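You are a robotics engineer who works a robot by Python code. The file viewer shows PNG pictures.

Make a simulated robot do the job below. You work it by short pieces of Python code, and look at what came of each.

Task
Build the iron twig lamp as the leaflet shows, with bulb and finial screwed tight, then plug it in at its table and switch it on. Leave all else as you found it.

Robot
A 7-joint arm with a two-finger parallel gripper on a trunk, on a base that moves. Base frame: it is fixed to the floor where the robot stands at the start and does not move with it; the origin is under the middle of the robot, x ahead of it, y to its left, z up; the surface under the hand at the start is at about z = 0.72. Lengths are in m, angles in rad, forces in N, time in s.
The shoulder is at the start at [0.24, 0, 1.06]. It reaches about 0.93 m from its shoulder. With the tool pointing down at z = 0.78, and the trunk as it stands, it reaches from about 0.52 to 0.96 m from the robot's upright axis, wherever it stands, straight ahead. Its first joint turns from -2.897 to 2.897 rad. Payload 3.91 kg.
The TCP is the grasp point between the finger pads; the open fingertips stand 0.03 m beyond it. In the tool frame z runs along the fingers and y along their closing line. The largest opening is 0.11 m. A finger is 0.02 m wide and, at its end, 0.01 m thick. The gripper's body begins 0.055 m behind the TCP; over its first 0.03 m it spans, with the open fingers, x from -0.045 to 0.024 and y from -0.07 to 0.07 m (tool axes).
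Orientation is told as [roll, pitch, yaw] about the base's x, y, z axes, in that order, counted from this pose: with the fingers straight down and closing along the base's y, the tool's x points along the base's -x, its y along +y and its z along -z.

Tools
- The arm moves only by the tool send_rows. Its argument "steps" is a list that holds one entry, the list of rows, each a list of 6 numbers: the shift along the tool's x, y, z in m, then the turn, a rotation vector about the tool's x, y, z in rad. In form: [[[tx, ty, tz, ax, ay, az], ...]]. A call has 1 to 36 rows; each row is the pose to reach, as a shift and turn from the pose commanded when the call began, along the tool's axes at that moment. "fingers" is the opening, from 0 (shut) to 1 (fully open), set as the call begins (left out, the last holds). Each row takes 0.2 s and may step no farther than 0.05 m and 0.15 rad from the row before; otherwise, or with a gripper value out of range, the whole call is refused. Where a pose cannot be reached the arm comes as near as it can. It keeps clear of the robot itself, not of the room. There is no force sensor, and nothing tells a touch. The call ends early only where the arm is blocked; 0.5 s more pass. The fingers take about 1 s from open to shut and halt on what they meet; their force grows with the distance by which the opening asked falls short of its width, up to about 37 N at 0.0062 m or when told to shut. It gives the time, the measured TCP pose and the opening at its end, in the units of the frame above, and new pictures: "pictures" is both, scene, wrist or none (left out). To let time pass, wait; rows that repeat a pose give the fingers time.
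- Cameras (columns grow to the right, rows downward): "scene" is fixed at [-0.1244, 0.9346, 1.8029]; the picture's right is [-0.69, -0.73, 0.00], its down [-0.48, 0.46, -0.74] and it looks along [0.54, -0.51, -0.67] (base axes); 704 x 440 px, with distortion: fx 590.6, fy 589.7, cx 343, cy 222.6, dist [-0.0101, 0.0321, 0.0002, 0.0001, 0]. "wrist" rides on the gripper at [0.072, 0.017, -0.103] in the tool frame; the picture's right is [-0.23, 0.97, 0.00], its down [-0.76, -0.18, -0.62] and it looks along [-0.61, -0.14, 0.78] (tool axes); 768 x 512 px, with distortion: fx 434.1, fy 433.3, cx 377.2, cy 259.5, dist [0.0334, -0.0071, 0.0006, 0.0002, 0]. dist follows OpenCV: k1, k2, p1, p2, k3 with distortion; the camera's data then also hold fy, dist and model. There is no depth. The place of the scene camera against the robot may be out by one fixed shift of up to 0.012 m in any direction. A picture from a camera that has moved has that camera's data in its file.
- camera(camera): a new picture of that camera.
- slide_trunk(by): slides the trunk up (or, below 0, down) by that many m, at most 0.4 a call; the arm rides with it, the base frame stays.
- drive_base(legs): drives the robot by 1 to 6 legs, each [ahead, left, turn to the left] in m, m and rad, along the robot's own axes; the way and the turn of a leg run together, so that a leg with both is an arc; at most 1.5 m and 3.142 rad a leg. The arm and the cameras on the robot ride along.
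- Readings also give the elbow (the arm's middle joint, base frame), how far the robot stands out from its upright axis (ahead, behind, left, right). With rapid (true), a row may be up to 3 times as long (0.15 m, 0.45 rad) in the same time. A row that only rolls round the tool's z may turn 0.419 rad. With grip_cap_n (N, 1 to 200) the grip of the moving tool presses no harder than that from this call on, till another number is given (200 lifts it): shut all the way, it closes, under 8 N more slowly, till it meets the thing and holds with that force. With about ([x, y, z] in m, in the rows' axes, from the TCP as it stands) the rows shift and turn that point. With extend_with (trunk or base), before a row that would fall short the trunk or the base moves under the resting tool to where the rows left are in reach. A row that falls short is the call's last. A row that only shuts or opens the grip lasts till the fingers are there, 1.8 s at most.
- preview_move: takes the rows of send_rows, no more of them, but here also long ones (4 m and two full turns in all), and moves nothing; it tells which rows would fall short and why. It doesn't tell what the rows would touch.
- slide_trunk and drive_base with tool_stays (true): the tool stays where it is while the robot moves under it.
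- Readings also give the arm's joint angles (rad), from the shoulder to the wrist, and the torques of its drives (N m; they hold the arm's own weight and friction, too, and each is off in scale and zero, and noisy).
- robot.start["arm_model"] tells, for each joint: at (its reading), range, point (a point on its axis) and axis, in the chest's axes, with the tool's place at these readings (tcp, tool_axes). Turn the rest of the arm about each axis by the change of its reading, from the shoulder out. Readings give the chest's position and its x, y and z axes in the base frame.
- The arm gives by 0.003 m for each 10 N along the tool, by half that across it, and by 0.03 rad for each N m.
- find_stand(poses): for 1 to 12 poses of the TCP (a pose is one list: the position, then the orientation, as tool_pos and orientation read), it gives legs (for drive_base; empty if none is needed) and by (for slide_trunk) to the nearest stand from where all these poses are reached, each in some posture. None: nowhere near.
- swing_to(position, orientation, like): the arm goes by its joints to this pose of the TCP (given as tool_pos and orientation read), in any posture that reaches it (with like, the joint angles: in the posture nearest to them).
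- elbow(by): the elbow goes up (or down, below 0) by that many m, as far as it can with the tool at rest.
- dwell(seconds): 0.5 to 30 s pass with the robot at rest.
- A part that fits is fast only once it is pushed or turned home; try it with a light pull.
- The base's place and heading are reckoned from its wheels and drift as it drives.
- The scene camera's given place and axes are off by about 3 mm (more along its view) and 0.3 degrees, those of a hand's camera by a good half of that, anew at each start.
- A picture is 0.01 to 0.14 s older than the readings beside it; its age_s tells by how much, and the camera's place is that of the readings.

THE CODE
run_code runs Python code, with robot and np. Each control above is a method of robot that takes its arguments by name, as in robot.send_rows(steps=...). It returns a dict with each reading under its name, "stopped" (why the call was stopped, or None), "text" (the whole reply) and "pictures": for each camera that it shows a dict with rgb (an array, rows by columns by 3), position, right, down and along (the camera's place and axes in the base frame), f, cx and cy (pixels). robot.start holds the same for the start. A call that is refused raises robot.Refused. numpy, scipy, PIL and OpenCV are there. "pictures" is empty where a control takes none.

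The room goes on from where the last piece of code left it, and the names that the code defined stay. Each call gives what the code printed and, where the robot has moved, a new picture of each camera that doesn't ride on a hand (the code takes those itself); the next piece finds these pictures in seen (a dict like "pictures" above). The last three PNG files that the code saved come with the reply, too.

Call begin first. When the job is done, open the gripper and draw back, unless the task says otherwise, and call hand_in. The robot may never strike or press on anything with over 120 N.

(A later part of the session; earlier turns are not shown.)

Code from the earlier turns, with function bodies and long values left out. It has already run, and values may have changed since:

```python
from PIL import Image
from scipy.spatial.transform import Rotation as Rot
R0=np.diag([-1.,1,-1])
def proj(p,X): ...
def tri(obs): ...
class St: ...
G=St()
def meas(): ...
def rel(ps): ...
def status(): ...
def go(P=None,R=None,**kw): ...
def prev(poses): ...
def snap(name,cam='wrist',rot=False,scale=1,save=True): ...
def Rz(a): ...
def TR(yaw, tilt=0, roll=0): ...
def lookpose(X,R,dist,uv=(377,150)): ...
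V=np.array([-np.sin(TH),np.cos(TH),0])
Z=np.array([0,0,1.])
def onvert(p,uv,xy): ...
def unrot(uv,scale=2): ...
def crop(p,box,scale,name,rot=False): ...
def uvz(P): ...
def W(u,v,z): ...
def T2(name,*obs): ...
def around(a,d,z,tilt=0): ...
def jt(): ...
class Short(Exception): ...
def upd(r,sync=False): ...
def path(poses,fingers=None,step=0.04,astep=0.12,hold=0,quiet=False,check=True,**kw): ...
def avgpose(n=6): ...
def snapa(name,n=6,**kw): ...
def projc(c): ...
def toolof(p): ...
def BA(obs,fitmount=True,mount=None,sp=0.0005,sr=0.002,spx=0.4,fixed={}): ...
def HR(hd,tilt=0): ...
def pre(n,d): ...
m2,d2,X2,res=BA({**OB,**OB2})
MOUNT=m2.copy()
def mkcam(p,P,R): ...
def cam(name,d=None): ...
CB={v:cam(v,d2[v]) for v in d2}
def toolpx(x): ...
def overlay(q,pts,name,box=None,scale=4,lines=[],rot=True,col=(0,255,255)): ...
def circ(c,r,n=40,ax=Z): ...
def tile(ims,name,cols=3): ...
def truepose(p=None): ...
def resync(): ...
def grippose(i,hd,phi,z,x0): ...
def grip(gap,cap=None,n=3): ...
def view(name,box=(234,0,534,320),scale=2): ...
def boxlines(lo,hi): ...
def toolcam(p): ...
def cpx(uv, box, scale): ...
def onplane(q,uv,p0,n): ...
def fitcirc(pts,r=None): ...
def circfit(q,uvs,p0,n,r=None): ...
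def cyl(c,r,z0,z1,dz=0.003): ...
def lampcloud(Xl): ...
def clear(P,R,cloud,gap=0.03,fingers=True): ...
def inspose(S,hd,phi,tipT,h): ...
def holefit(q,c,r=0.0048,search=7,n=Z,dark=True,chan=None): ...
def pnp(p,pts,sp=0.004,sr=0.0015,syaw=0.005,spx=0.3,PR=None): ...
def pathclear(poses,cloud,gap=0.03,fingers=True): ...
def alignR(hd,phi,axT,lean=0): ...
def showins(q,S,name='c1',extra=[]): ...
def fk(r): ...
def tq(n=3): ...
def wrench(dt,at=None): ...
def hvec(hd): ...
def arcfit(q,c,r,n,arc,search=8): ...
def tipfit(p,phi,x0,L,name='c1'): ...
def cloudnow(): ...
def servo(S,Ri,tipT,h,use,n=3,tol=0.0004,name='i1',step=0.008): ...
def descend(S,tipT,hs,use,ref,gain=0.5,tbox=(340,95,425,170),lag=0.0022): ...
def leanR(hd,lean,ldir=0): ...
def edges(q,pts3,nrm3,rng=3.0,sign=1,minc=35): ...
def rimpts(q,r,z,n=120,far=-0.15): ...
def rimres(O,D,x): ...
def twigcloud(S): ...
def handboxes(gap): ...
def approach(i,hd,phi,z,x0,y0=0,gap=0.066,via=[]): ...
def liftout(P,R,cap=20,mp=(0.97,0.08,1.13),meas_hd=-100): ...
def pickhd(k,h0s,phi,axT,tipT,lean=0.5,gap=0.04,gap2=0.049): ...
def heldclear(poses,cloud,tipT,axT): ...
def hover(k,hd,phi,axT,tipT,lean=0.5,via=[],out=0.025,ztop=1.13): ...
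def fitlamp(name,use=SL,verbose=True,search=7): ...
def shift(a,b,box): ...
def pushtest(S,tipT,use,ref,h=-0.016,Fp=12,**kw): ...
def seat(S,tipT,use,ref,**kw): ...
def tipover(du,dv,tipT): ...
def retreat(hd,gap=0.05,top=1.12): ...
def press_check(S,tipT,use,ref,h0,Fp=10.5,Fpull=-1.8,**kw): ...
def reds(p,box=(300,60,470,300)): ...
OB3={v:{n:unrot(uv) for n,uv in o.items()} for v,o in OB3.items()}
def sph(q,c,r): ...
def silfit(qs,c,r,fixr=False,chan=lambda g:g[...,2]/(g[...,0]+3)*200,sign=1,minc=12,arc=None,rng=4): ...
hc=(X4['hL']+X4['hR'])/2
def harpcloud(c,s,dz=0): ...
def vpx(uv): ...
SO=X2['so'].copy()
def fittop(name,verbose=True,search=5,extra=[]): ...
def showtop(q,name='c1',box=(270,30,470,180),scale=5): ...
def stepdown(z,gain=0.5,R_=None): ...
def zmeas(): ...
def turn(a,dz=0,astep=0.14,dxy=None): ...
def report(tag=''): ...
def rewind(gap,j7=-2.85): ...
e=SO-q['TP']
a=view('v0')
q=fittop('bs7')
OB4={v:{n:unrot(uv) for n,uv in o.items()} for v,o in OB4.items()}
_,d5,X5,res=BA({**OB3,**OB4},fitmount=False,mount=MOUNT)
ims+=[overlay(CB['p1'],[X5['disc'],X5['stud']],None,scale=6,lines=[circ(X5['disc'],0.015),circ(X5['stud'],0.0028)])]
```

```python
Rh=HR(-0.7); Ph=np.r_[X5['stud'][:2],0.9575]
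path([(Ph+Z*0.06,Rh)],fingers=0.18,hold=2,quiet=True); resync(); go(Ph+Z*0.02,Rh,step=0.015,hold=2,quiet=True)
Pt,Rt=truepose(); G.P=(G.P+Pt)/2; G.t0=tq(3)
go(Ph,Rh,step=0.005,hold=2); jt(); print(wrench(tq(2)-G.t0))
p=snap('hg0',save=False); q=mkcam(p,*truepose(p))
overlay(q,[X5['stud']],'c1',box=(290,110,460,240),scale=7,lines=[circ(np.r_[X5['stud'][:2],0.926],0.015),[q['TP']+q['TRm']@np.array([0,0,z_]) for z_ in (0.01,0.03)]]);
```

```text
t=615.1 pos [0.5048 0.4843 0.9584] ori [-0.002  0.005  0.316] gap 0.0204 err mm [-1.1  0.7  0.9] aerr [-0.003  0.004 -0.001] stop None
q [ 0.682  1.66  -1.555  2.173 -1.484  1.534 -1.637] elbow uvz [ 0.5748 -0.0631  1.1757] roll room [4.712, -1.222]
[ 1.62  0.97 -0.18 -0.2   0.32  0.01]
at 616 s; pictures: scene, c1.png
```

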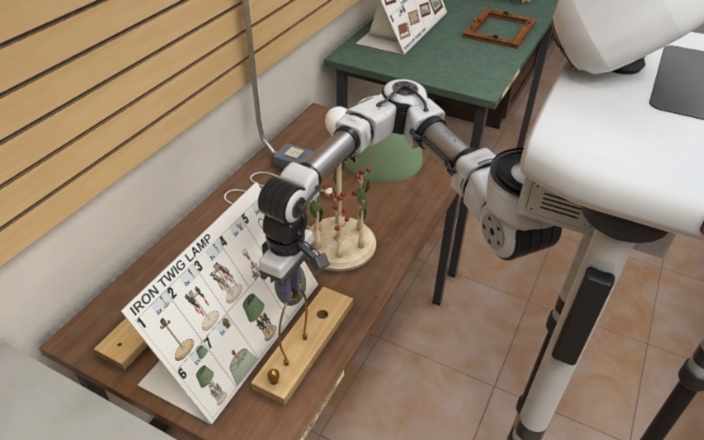

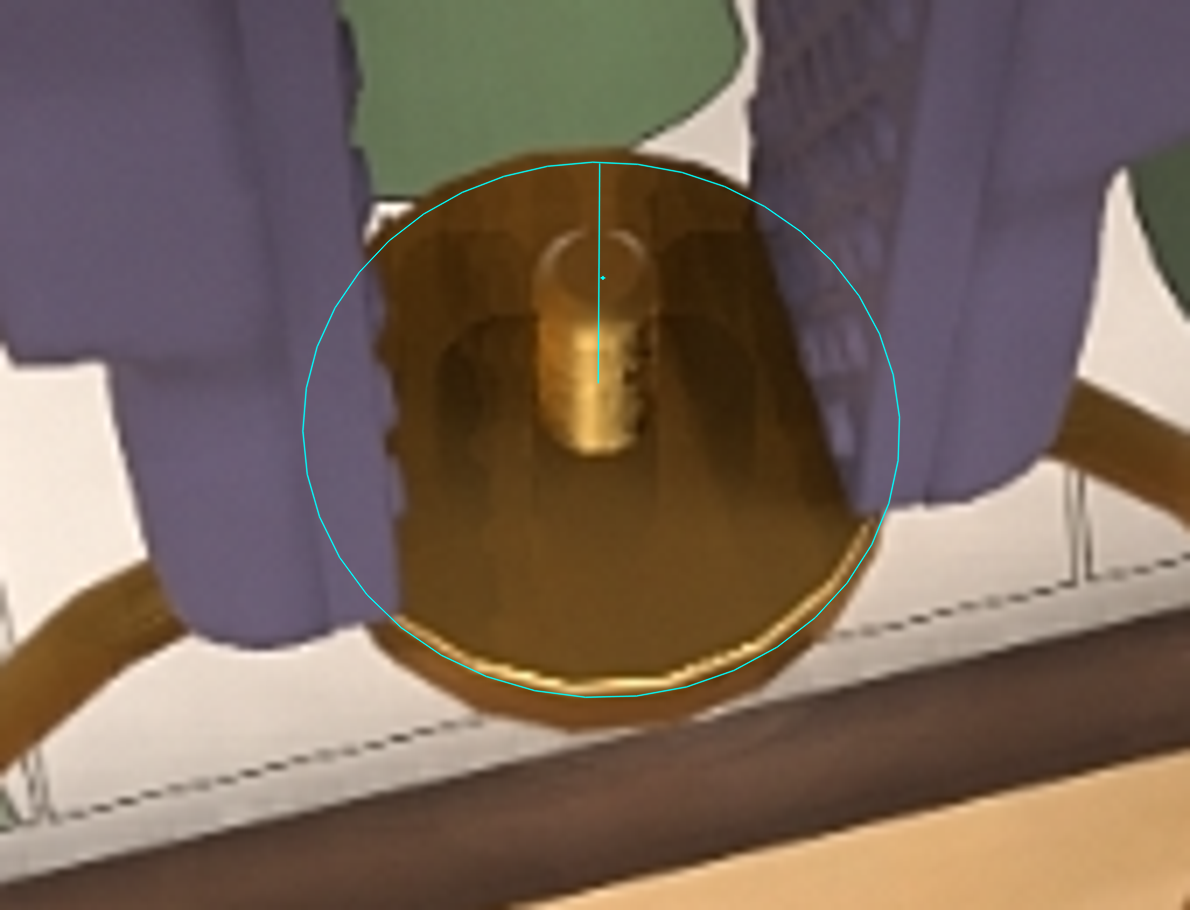

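```python
Ph=Ph-Z*0.001; go(Ph,Rh,hold=1,quiet=True); a=view('hg1',box=(200,0,540,260))
grip(0,cap=25,n=6); print(wrench(tq(2)-G.t0)); b=view('hg2',box=(200,0,540,260)); G.gripP,G.gripR=truepose()
go(Ph+Z*0.012,Rh,step=0.004,hold=1,quiet=True); print(wrench(tq(2)-G.t0)); c=view('hg3',box=(200,0,540,260))
go(Ph+Z*0.04,Rh,step=0.006,hold=2); d_=view('hg4',box=(200,0,540,260))
tile([a,b,c,d_],'c1',2)
```

```text
gap asked 0 got 0.0046 None
[ 1.03  0.18  0.03 -0.09  0.22 -0.01]
[ 0.75  0.08 -0.5  -0.03  0.17  0.02]
t=622.2 pos [0.505  0.4845 0.9956] ori [-0.002  0.005  0.316] gap 0.0046 err mm [-0.9  0.9 -0.9] aerr [-0.003  0.004 -0.001] stop None
at 622 s; pictures: scene, c1.png
```

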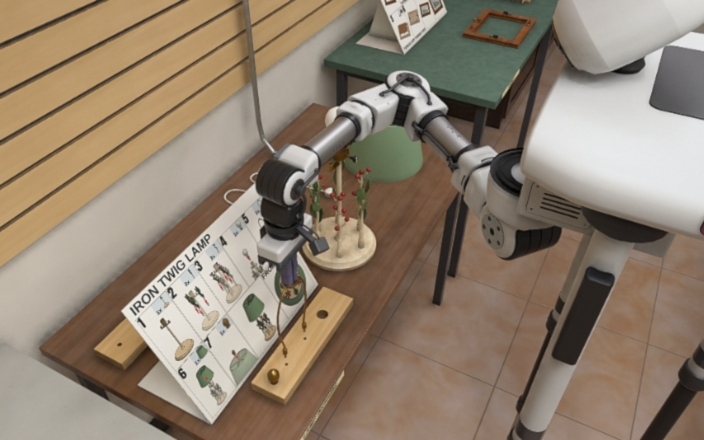

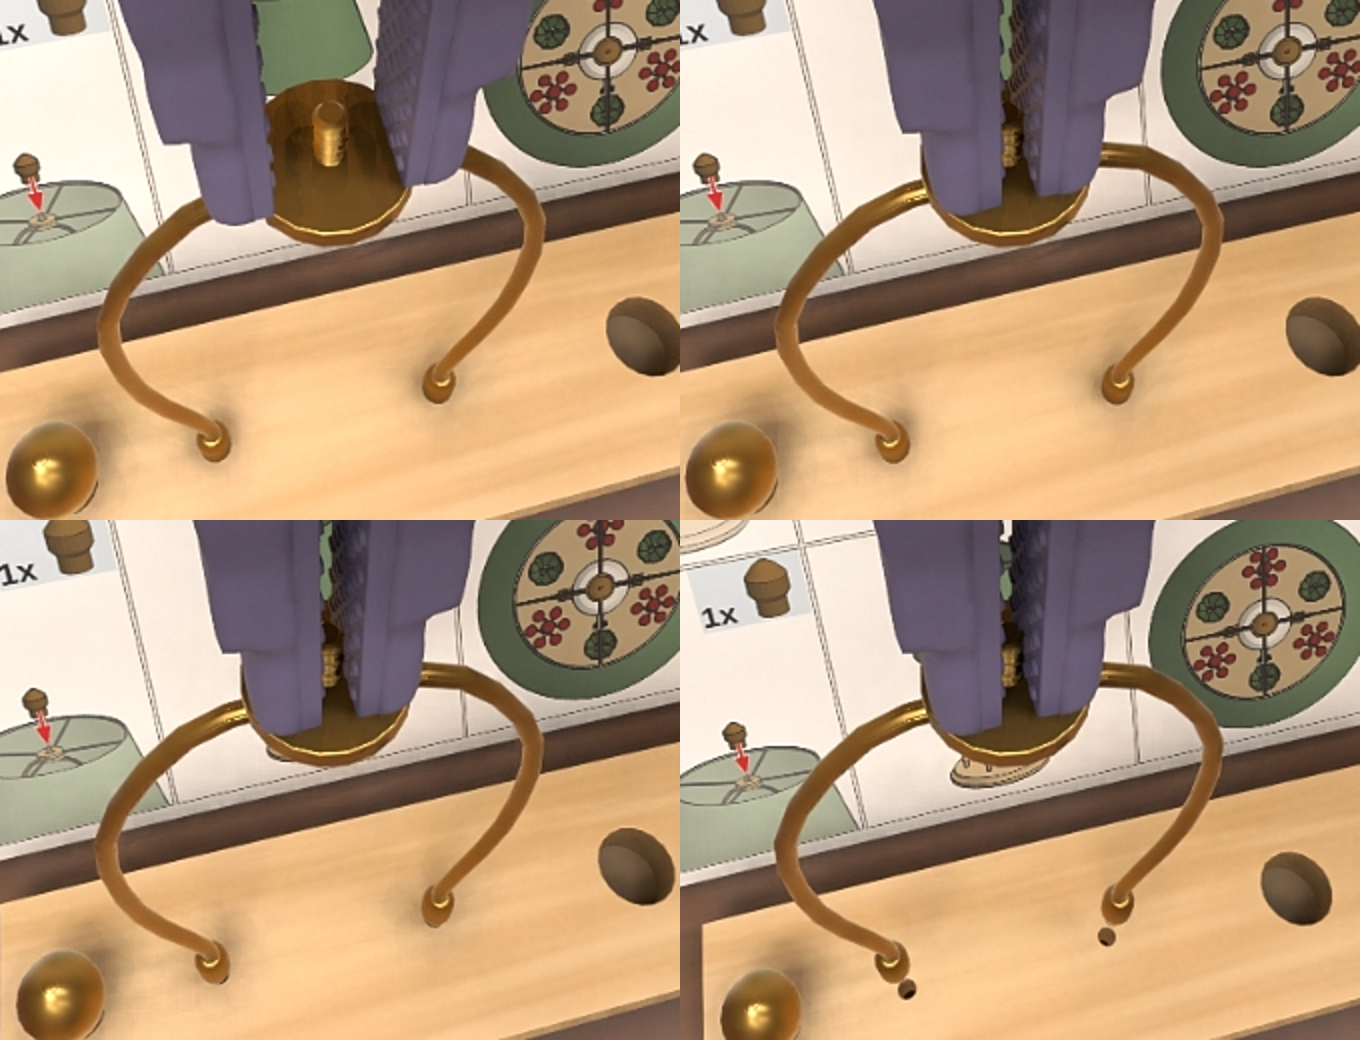

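```python
p=G.pics['hg4']; tc=toolcam(p); zf=G.gripP[2]-0.7445; print(zf)
ims=[]
for sgn in (1,-1):
    c=np.array([0,sgn*0.0382,zf]); uv=proj(tc,[c])[0]; box=(int(uv[0])-18,int(uv[1])-22,int(uv[0])+18,int(uv[1])+22); print(box)
    ims.append(overlay(tc,[c,c+Z*0.014],None,box=box,scale=16,lines=[circ(c,0.0048),circ(c+Z*0.014,0.0025)]))
tile(ims,'c1',2)
sc=snap('hs',cam='scene',save=False); c=proj(sc,[hc])[0]; crop(sc,(int(c[0]-35),int(c[1]-50),int(c[0]+35),int(c[1]+20)),12,'c2')
```

```text
0.21179739991547353
(413, 14, 449, 58)
(302, 43, 338, 87)
at 622 s; pictures: c1.png, c2.png
```

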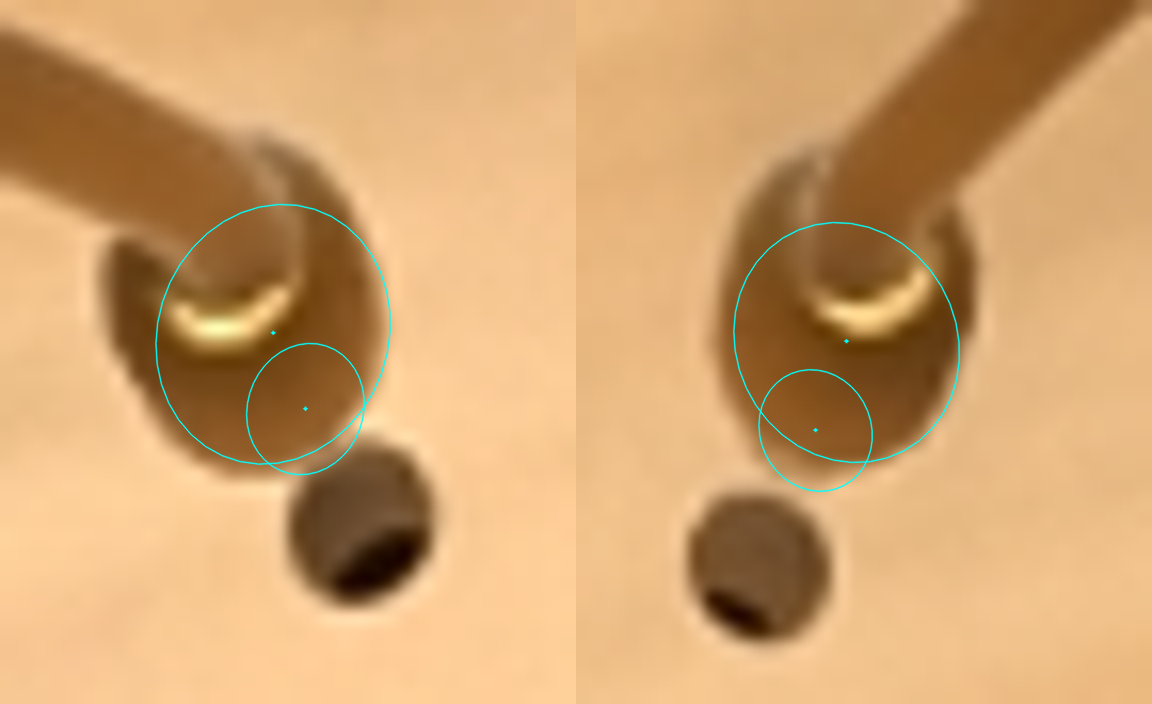

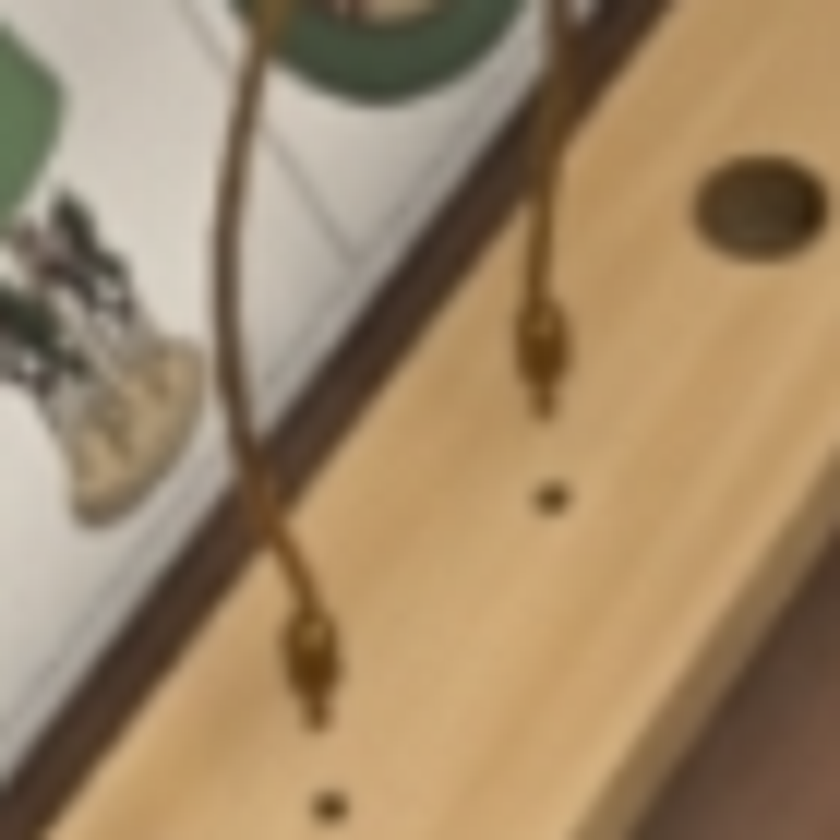

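```python
import inspect
print(status())
```

```text
t=622.2 pos [0.505  0.4845 0.9956] ori [-0.002  0.005  0.316] gap 0.0046 err mm [-0.9  0.9 -0.9] aerr [-0.003  0.004 -0.001] stop None
None
at 622 s; pictures: none, as the robot has not moved
```

```python
p=snap('h20',rot=True,scale=1.5); s=snap('s20','scene',scale=2)
print(jt()); print(uvz(G.P), G.r.keys())
```

```text
q [ 0.684  1.707 -1.47   2.159 -1.398  1.58  -1.644] elbow uvz [ 0.5685 -0.0591  1.1945] roll room [4.712, -1.396]
None
[0.635  0.2942 0.9965] dict_keys(['stopped', 'text', 'time', 'tool_pos', 'orientation', 'finger_gap', 'joint angles', 'joint torques', 'elbow', "joints allow a turn about the tool's z of", 'trunk travel left (down, up)', 'robot x, y, heading', 'stands out', 'chest position', 'chest axes', 'pictures'])
at 622 s; pictures: h20.png, s20.png
```

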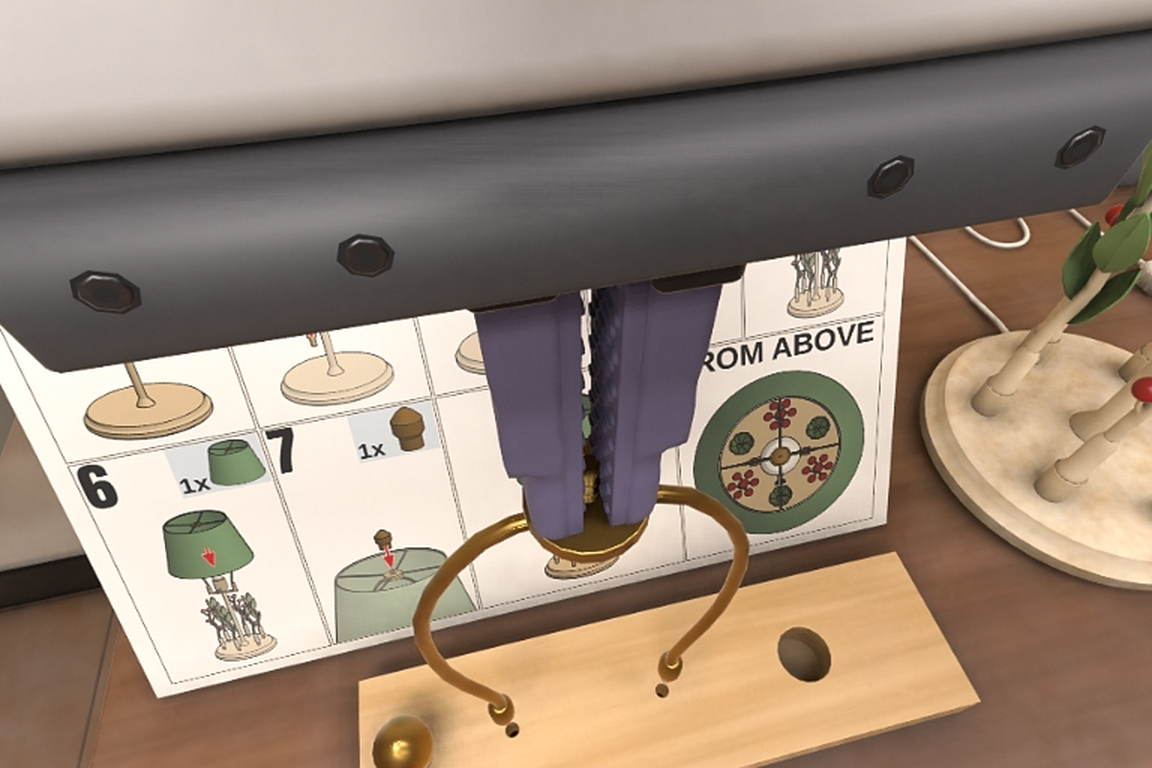

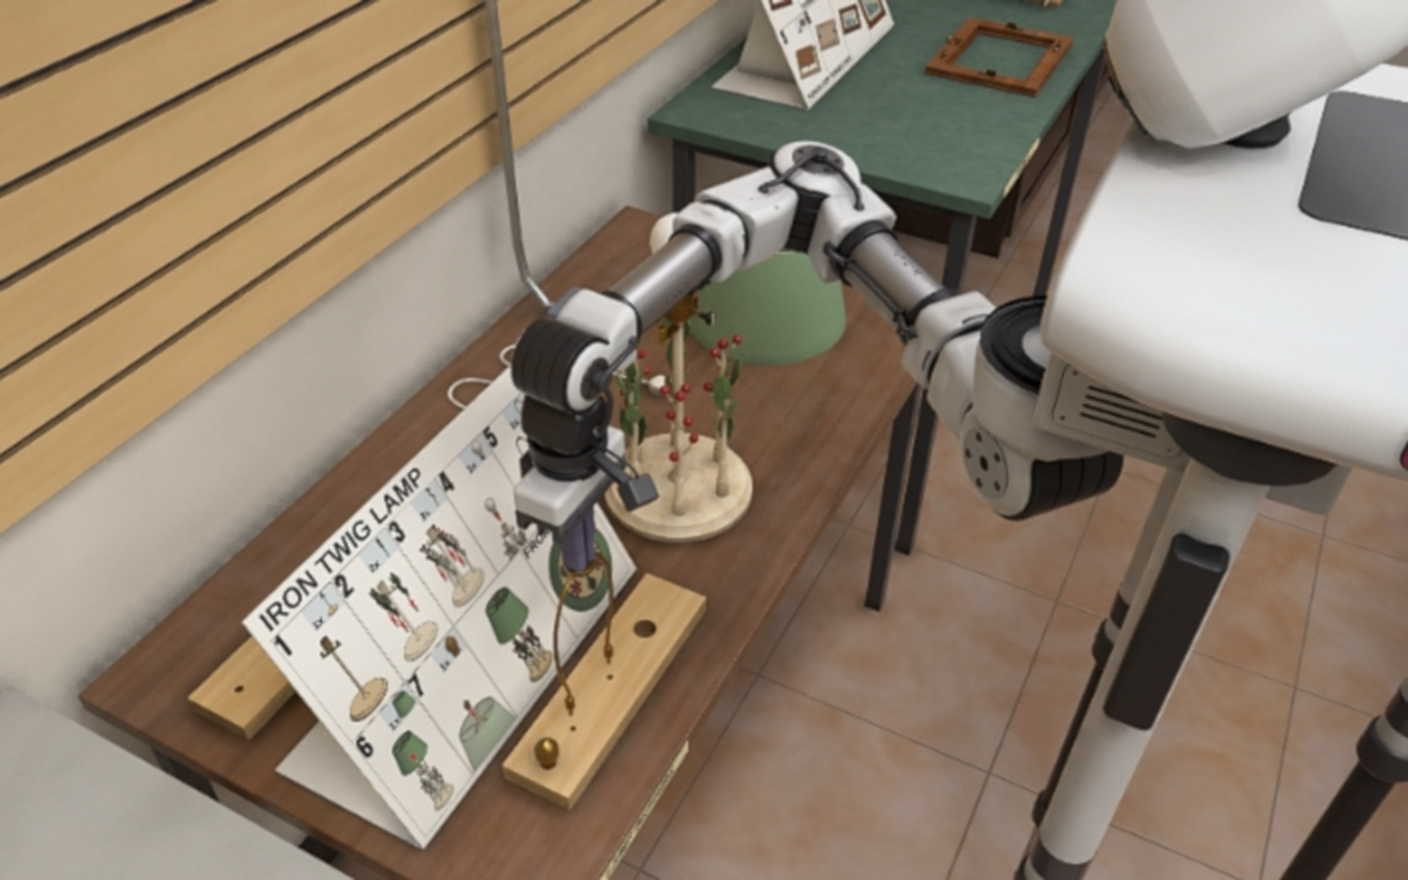

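```python
Rh=HR(-0.6)
ps=[(W(0.635,0.294,1.27),Rh),(W(0.625,-0.0607,1.27),Rh),(W(0.72,-0.0607,1.26),Rh),(W(0.72,-0.0607,1.22),Rh)]
prev(ps)
go(*ps[0],step=0.025); jt()
go(*ps[1],step=0.025); jt()
p=snap('h21',rot=True,scale=1.5)
```

```text
would fall short: row 2 (row 2: the arm would meet the robot's body; short by 0.051 m and 0.0 rad; another posture of the arm reaches the last pose; with extend_with the robot looks for a place from which the rows are in reach)
t=624.9 pos [0.5052 0.486  1.2709] ori [-0.002  0.005  0.316] gap 0.0046 err mm [-0.7  2.6  0.9] aerr [-0.003  0.004 -0.003] stop None
q [ 0.611  2.037 -1.026  1.733 -0.969  1.965 -1.747] elbow uvz [ 0.5468 -0.015   1.3217] roll room [4.712, -1.222]
Traceback (most recent call last):
  File "code100", line 6, in <module>
    go(*ps[1],step=0.025); jt()
    ~~^^^^^^^^^^^^^^^^^^^
  File "code3", line 43, in go
    return path([(G.P if P is None else P,G.R if R is None else R)],**kw)
  File "code12", line 18, in path
    if not t.startswith('every row'): raise Short('preview: '+t)
                                      ^^^^^^^^^^^^^^^^^^^^^^^^^^
Short: preview: would fall short: row 13, 14, 15 (row 13: the arm would meet the robot's body; short by 0.004 m and 0.0 rad; another posture of the arm reaches the last pose; with extend_with the robot looks for a place from which the rows are in reach)
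at 625 s; pictures: scene
```

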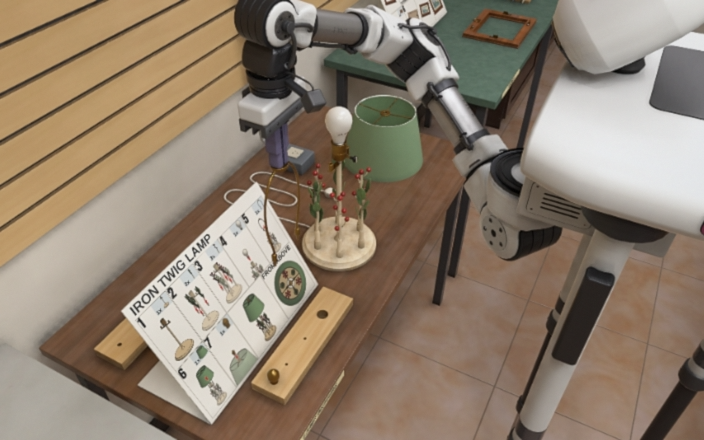

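```python
print(G.r['robot x, y, heading'],G.r['chest position'],G.r['stands out'])
for u in (0.64,0.66,0.68,0.70):
    print(u,end=' '); prev([(W(u,0.05,1.27),Rh),(W(u,-0.0607,1.27),Rh),(W(0.72,-0.0607,1.26),Rh),(W(0.72,-0.0607,1.22),Rh)])
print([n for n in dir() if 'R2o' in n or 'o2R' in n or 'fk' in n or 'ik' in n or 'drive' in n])
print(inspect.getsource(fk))
print(robot.start['arm_model'])
```

```text
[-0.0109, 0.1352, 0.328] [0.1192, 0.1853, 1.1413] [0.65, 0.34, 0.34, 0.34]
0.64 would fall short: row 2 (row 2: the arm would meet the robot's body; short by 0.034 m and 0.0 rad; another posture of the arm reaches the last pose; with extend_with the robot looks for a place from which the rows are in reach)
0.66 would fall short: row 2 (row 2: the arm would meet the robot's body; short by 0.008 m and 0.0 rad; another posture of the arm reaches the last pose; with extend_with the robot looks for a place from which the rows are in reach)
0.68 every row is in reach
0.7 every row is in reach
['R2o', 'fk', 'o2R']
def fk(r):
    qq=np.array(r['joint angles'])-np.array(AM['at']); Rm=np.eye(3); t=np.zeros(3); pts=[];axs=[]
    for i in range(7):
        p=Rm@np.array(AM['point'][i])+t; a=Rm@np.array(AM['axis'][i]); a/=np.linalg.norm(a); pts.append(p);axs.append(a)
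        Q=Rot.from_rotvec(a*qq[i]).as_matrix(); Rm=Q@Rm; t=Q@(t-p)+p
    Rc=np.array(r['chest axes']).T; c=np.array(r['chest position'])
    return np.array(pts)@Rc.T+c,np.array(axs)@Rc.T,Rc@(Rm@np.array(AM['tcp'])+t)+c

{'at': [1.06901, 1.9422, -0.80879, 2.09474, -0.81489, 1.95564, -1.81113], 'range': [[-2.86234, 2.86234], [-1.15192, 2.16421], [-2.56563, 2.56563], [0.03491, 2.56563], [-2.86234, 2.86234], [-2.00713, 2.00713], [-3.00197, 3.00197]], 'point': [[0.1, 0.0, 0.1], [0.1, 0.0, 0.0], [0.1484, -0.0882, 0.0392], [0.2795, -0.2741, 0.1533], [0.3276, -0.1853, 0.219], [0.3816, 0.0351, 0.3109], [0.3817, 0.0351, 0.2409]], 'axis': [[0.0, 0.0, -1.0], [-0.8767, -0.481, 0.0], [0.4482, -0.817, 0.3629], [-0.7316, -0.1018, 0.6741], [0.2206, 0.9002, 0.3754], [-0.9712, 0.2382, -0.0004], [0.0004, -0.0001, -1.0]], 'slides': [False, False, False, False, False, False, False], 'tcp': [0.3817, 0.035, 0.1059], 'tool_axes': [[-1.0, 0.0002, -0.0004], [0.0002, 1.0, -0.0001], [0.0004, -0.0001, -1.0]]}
at 625 s; pictures: scene
```

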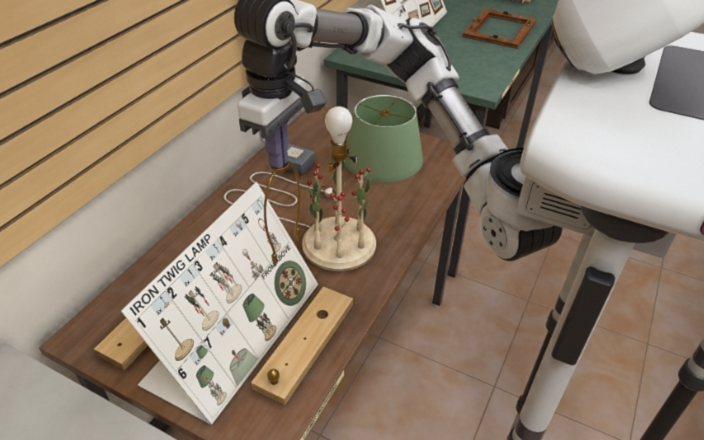

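```python
r=upd(robot.drive_base(legs=[[-0.07,0,0]],tool_stays=True)); print(r['text'][:400]); resync(); print(uvz(G.P))
ps=[(W(0.635,-0.0607,1.26),Rh),(W(0.72,-0.0607,1.25),Rh),(W(0.72,-0.0607,1.22),Rh)]
t=prev(ps)['text']
if t.startswith('every'):
    go(*ps[0],step=0.025); jt()
    p=snap('h21',rot=True,scale=1.5)
```

```text
time: 627.0
tool_pos: [0.5079, 0.4861, 1.2686]
orientation: [-0.002, 0.005, 0.317]
finger_gap: 0.0046
joint angles: [0.525, 2.033, -1.129, 1.515, -1.084, 1.991, -1.927]
joint torques: [0.37, 18.16, 9.84, -4.05, 0.14, 0.05, 0.04]
elbow: [0.465, 0.1659, 1.3133]
trunk travel left (down, up): [-0.654, 0.028]
robot x, y, heading: [-0.086, 0.1168, 0.331]
stands out: [0.723, 0.34, 0.34, 0.34]
chest posit
[0.637  0.2949 1.2682]
every row is in reach
t=630.5 pos [0.6177 0.1483 1.2604] ori [-0.002  0.005  0.317] gap 0.0046 err mm [-2.9  0.6  0.4] aerr [-0.003  0.004 -0.002] stop None
q [ 1.265  1.984 -1.117  1.494 -1.147  2.021 -2.704] elbow uvz [ 0.3321 -0.1594  1.2976] roll room [0.524, -0.175]
at 631 s; pictures: scene, h21.png
```

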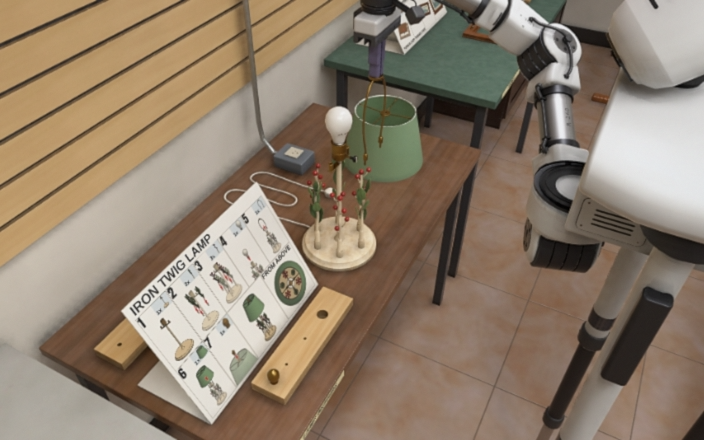

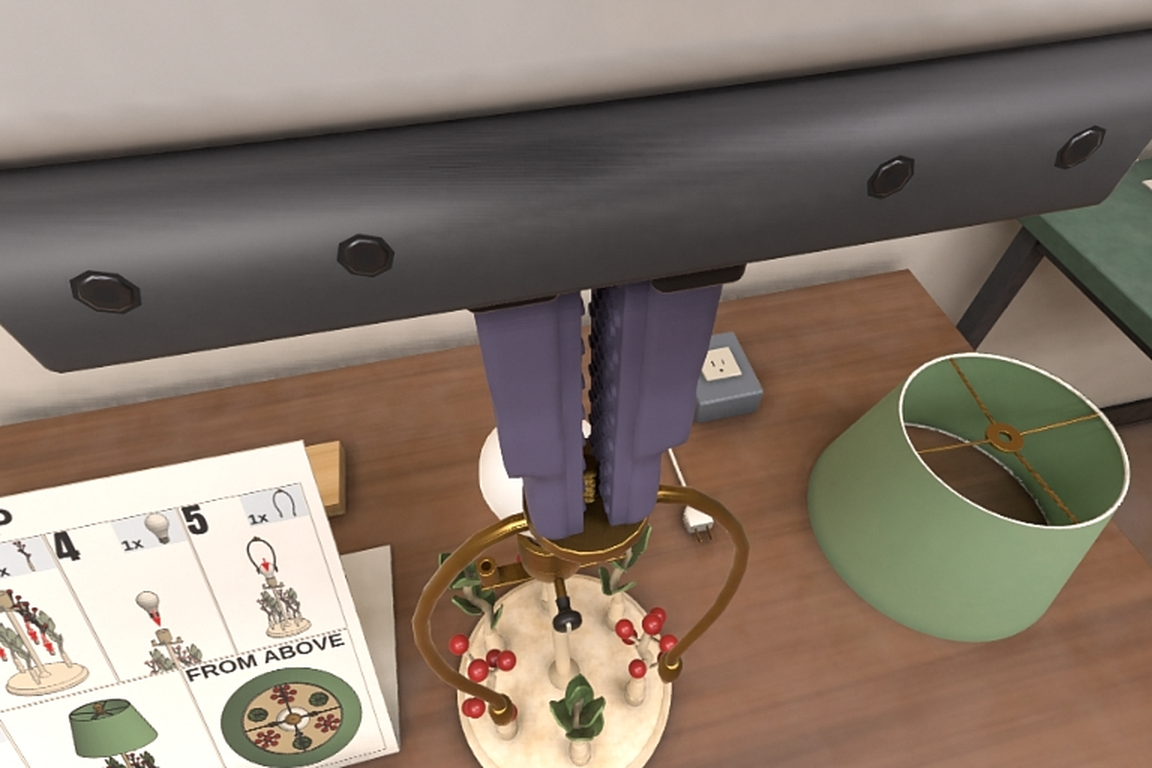

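```python
q=fittop('h22',search=10); print(uvz(q['TP']),uvz(G.P))
go(W(0.675,-0.0607,1.255),Rh,step=0.015); jt()
q=fittop('h23',search=10); print(uvz(q['TP']),uvz(G.P))
feet=lambda q,z=0.212:[q['TP']+q['TRm']@np.array([0,s*0.0382,z]) for s in (1,-1)]
overlay(q,[X2['cL'],X2['cR']]+feet(q),'c1',box=(250,10,520,200),scale=5,lines=[circ(X2['cL'],0.0055),circ(X2['cR'],0.0055)]+[circ(f,0.0048) for f in feet(q)]);
```

```text
cL [-0.4 -0.2] 28.5 0.15 24.6 True
cR [ 9.9 -6.7] 7.9 0.48 -0.7 False
corr [ 0.1  0.4  0.   0.  -0.   0. ] 0.0
[ 0.6353 -0.0605  1.2602] [ 0.635  -0.0607  1.26  ]
t=631.7 pos [0.6565 0.1611 1.2567] ori [-0.002  0.003  0.316] gap 0.0046 err mm [-1.9  0.4  1.7] aerr [-0.003  0.002 -0.003] stop None
q [ 1.154  1.99  -1.182  1.356 -1.204  2.014 -2.756] elbow uvz [ 0.3649 -0.1454  1.2971] roll room [1.222, -0.175]
cL [ 0.1 -1.3] 26.4 0.11 22.0 True
cR [ 0.2 -1.7] 39.4 0.14 36.3 True
corr [ 1.  -0.   0.5 -0.1 -0.1  1.2] 0.19
[ 0.6756 -0.0608  1.2567] [ 0.675  -0.0607  1.255 ]
at 632 s; pictures: scene, c1.png
```

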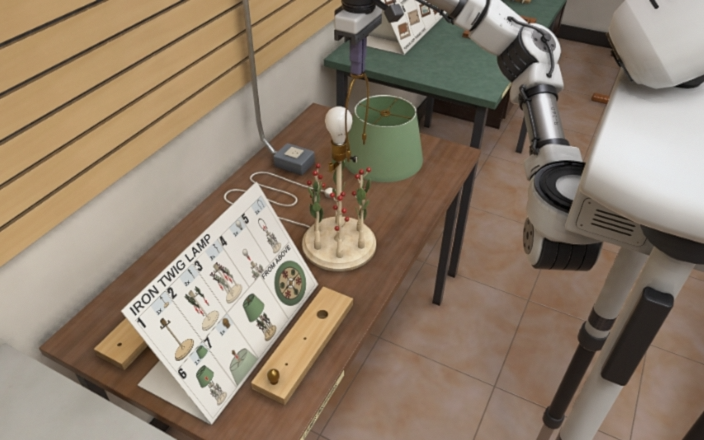

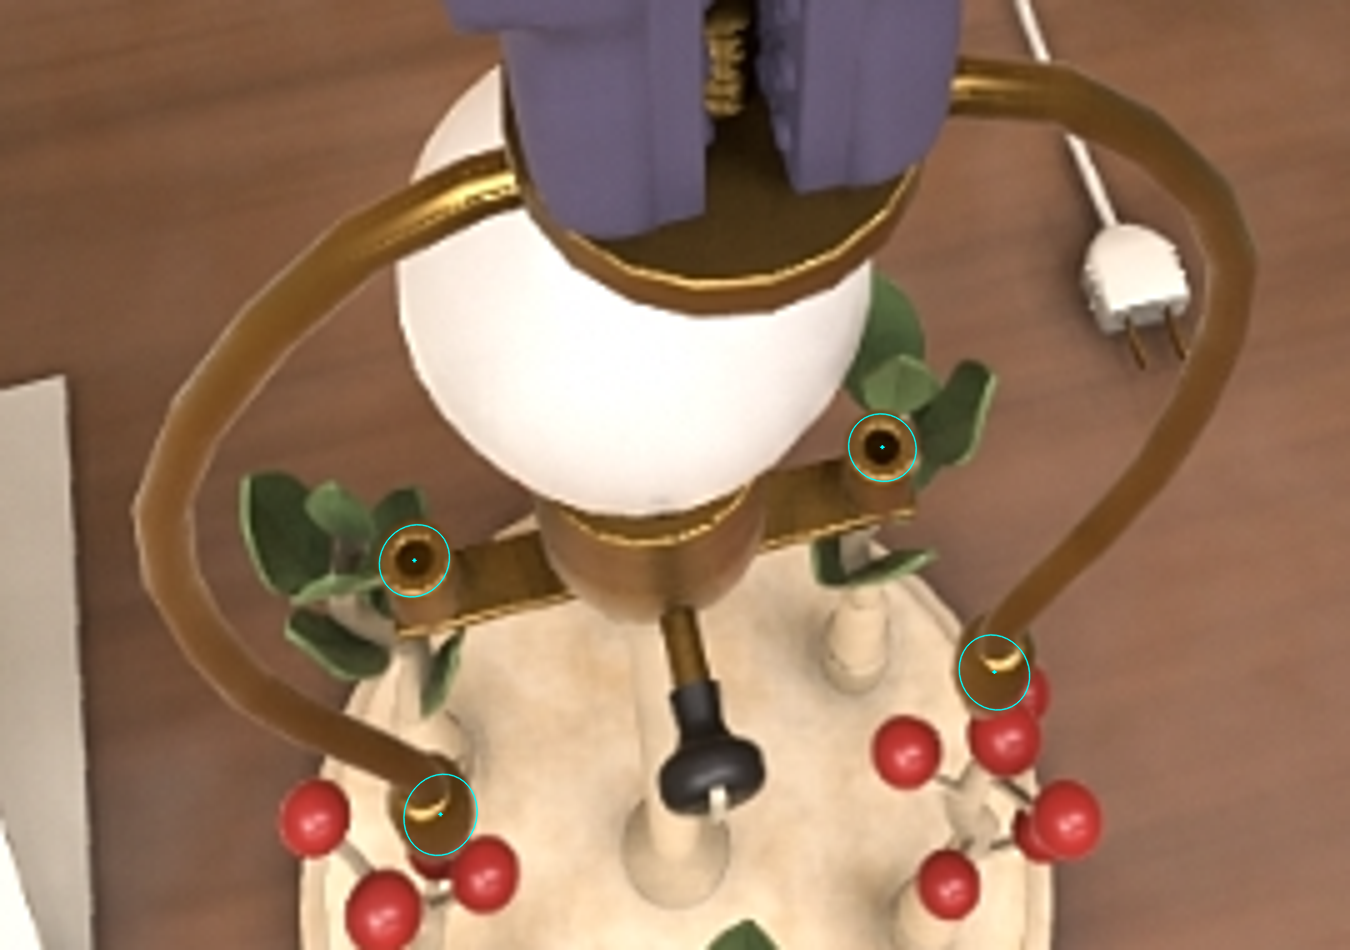

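```python
go(W(0.7195,-0.0608,1.262),Rh,step=0.012); jt()
q=fittop('h24',search=4); print(uvz(q['TP']),uvz(G.P))
def showfeet(q,name='c1'):
    return overlay(q,[X2['cL'],X2['cR']]+feet(q),name,box=(280,15,470,115),scale=7,lines=[circ(X2['cL'],0.0055),circ(X2['cR'],0.0055)]+[circ(f,0.0048) for f in feet(q)])
showfeet(q)
print([ (uvz(f-X2[k])*1000).round(1) for f,k in zip(feet(q,0.225),('cL','cR'))])
Image.fromarray(q['rgb']).crop((280,15,470,115)).resize((1330,700),Image.BICUBIC).rotate(180).save('c2.png')
```

```text
t=632.9 pos [0.6999 0.1757 1.2638] ori [-0.002  0.005  0.316] gap 0.0046 err mm [-0.6  0.8  1.8] aerr [-0.003  0.004 -0.003] stop None
q [ 1.011  2.019 -1.269  1.145 -1.251  2.012 -2.85 ] elbow uvz [ 0.4052 -0.1141  1.3046] roll room [5.934, 0.0]
cL [ 0.8 -0.6] 29.1 0.07 20.2 True
cR [ 0.5 -0.8] 18.0 0.14 0.8 False
corr [ 0.4 -0.5  0.  -0.  -0.  -0. ] 0.0
[ 0.7209 -0.0616  1.2639] [ 0.7195 -0.0608  1.262 ]
[array([ 0. , -1.1, 31.1]), array([-0.1, -0.7, 31.1])]
at 633 s; pictures: scene, c1.png, c2.png
```

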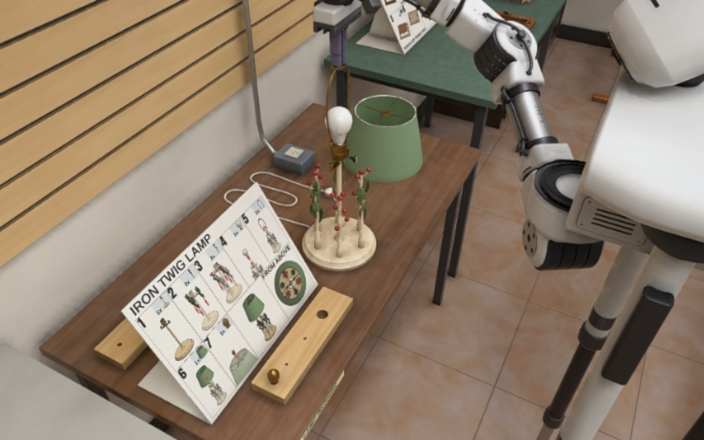

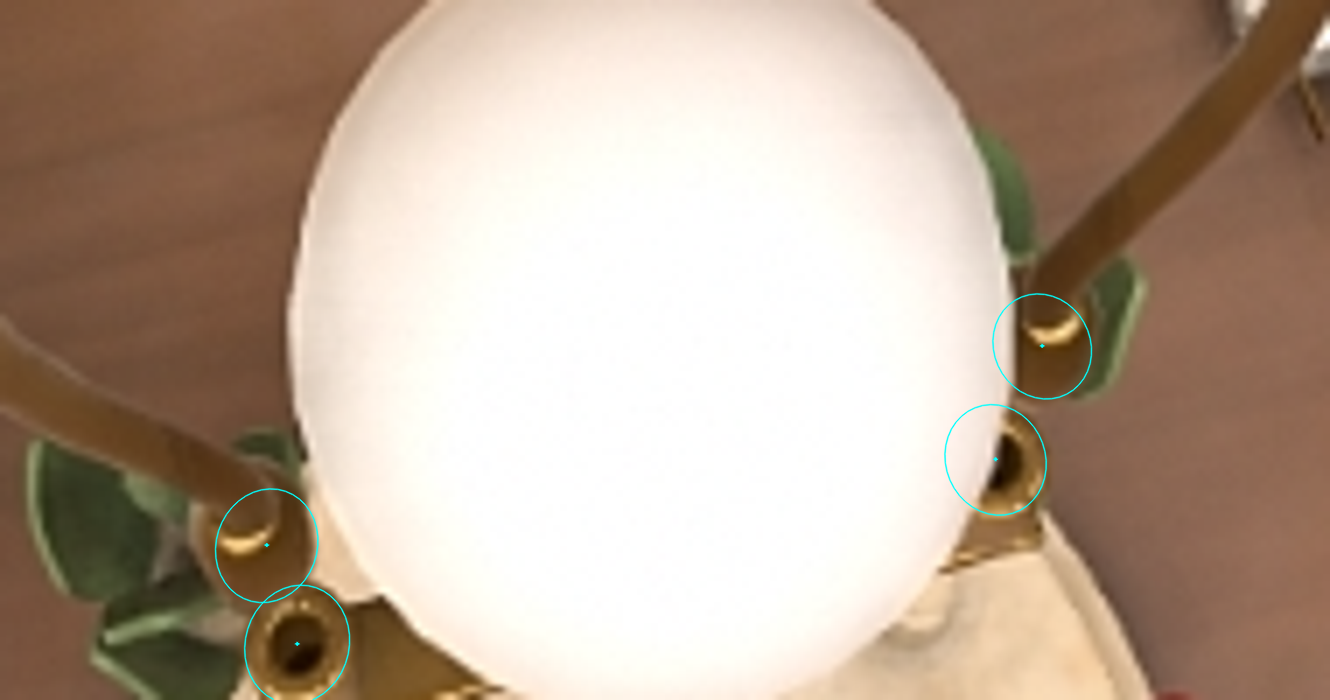

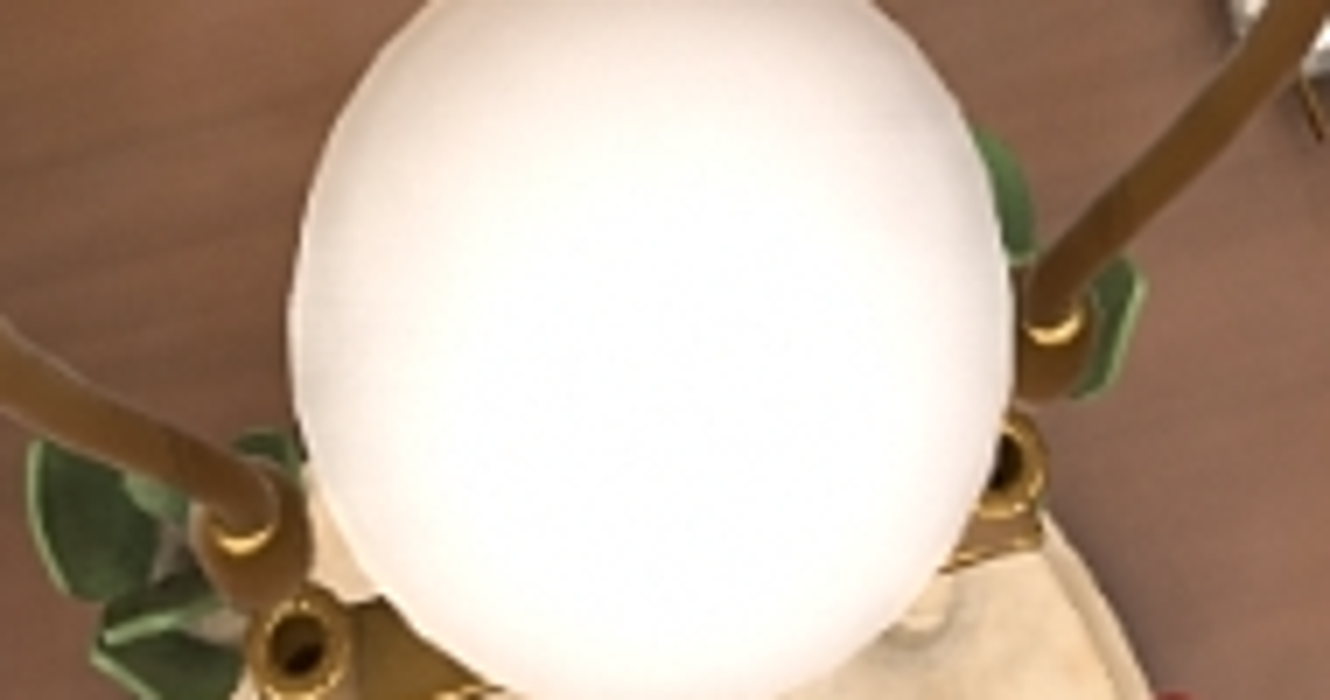

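```python
Pt,Rt=truepose(); G.loff=q['TP']-Pt; print('loff',uvz(G.loff)*1000)
def herr():
    Pt,Rt=truepose(); Pt=Pt+G.loff
    es=[Pt+Rt@np.array([0.0002,s*0.0382+0.0002,0.225])-X2[k] for s,k in ((1,'cL'),(-1,'cR'))]
    return es,Pt,Rt
def hprint():
    es,Pt,Rt=herr(); F=wrench(tq(2)-G.t0)
    print('cmdz %.4f z %.4f'%(G.P[2],Pt[2]),'L',(uvz(es[0])*1000).round(1),'R',(uvz(es[1])*1000).round(1),'F',F,'gap',G.r['finger_gap']); return es
go(G.P+V*0.0007-Z*0.012,step=0.006,quiet=True); q=fittop('h25',search=3); print(uvz(q['TP']-truepose()[0])*1000); es=hprint()
for dz in (0.008,0.005):
    e=np.mean(es,0); go(G.P-0.5*np.r_[e[:2],0]-Z*dz,step=0.004,quiet=True); es=hprint()
G.t0=tq(3); jt()
q=fittop('h26',search=3); showfeet(q);
```

```text
loff [ 0.9889 -0.8667  0.0007]
cL [-1.2 -1.3] 15.9 0.14 -1.4 False
cR [-2.8 -3.6] 11.6 0.27 3.2 False
no cups
[ 0.9889 -0.8667  0.0007]
cmdz 1.2500 z 1.2501 L [-1.6 -0.4 17.3] R [-1.8 -0.  17.3] F [-6.71  1.43 -8.96 -0.14 -1.41  0.  ] gap 0.0046
cmdz 1.2420 z 1.2429 L [-0.5 -1.2 10.1] R [-0.7 -0.8 10.1] F [-6.59  1.12 -8.67 -0.1  -1.41  0.02] gap 0.0046
cmdz 1.2370 z 1.2374 L [ 0.2 -1.   4.6] R [-0.1 -0.6  4.6] F [-6.07  1.03 -8.12 -0.06 -1.29  0.01] gap 0.0046
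q [ 1.037  1.981 -1.274  1.218 -1.26   1.974 -2.819] elbow uvz [ 0.3994 -0.1257  1.2936] roll room [5.76, -0.175]
cL [-1.7  0. ] 10.7 0.16 -2.5 False
cR [-3.2 -3.5] 8.3 0.26 0.0 False
no cups
at 638 s; pictures: scene, c1.png
```

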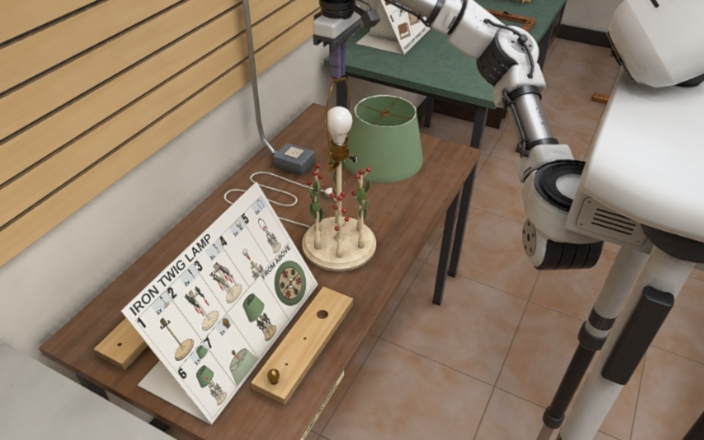

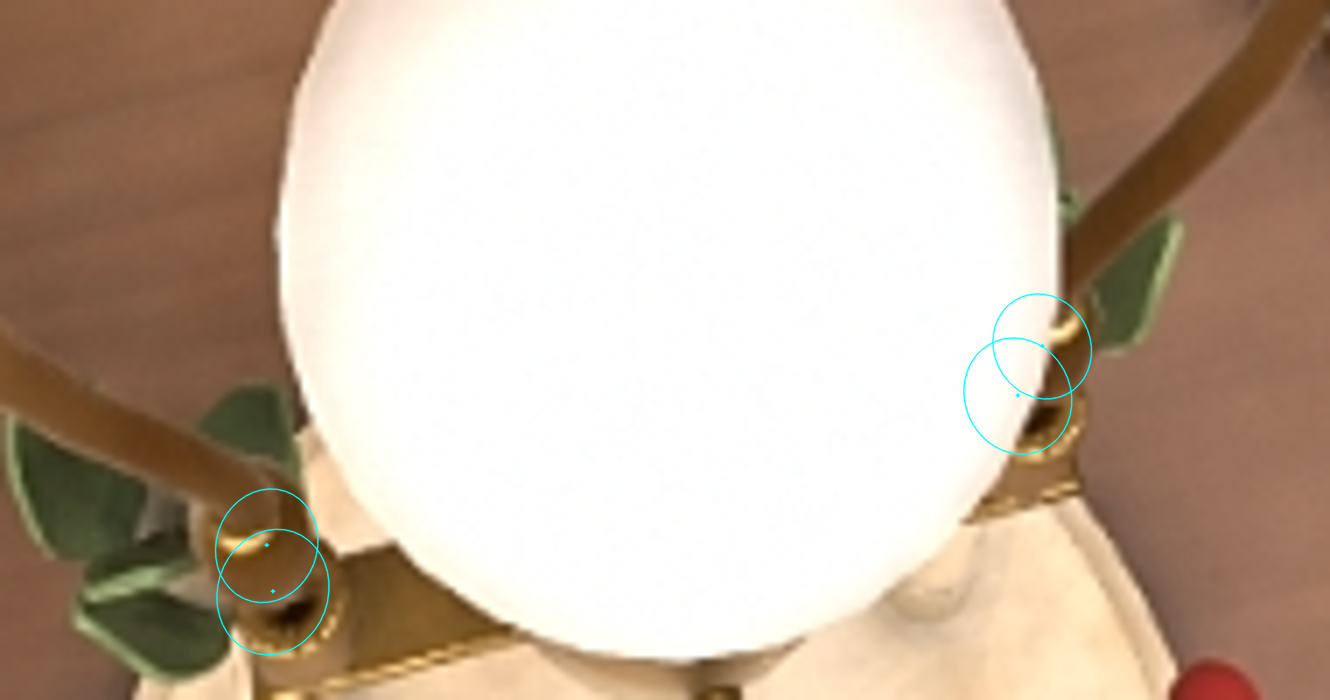

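```python
def direct(name,h,out='c1'):
    p=snap(name,save=False); t=toolcam(p); ims=[]
    for s in (1,-1):
        c=np.array([0,s*0.0384,0.212+h]); f=np.array([0,s*0.0384,0.212]); u=proj(t,[c])[0].round().astype(int)
        box=(u[0]-22,u[1]-20,u[0]+22,u[1]+28)
        ims.append(overlay(t,[c],None,box=box,scale=14,lines=[circ(c,0.0055),circ(c,0.0029),circ(f,0.0048)]))
    a=np.hstack(ims); ims=[]
    for s in (1,-1):
        c=np.array([0,s*0.0384,0.212+h]); u=proj(t,[c])[0].round().astype(int)
        box=(u[0]-22,u[1]-20,u[0]+22,u[1]+28)
        ims.append(overlay(t,[],None,box=box,scale=14))
    Image.fromarray(a).save(out+'.png'); Image.fromarray(np.hstack(ims)).save(out+'b.png')
direct('h27',0.0176)
```

```text
at 638 s; pictures: c1.png, c1b.png
```

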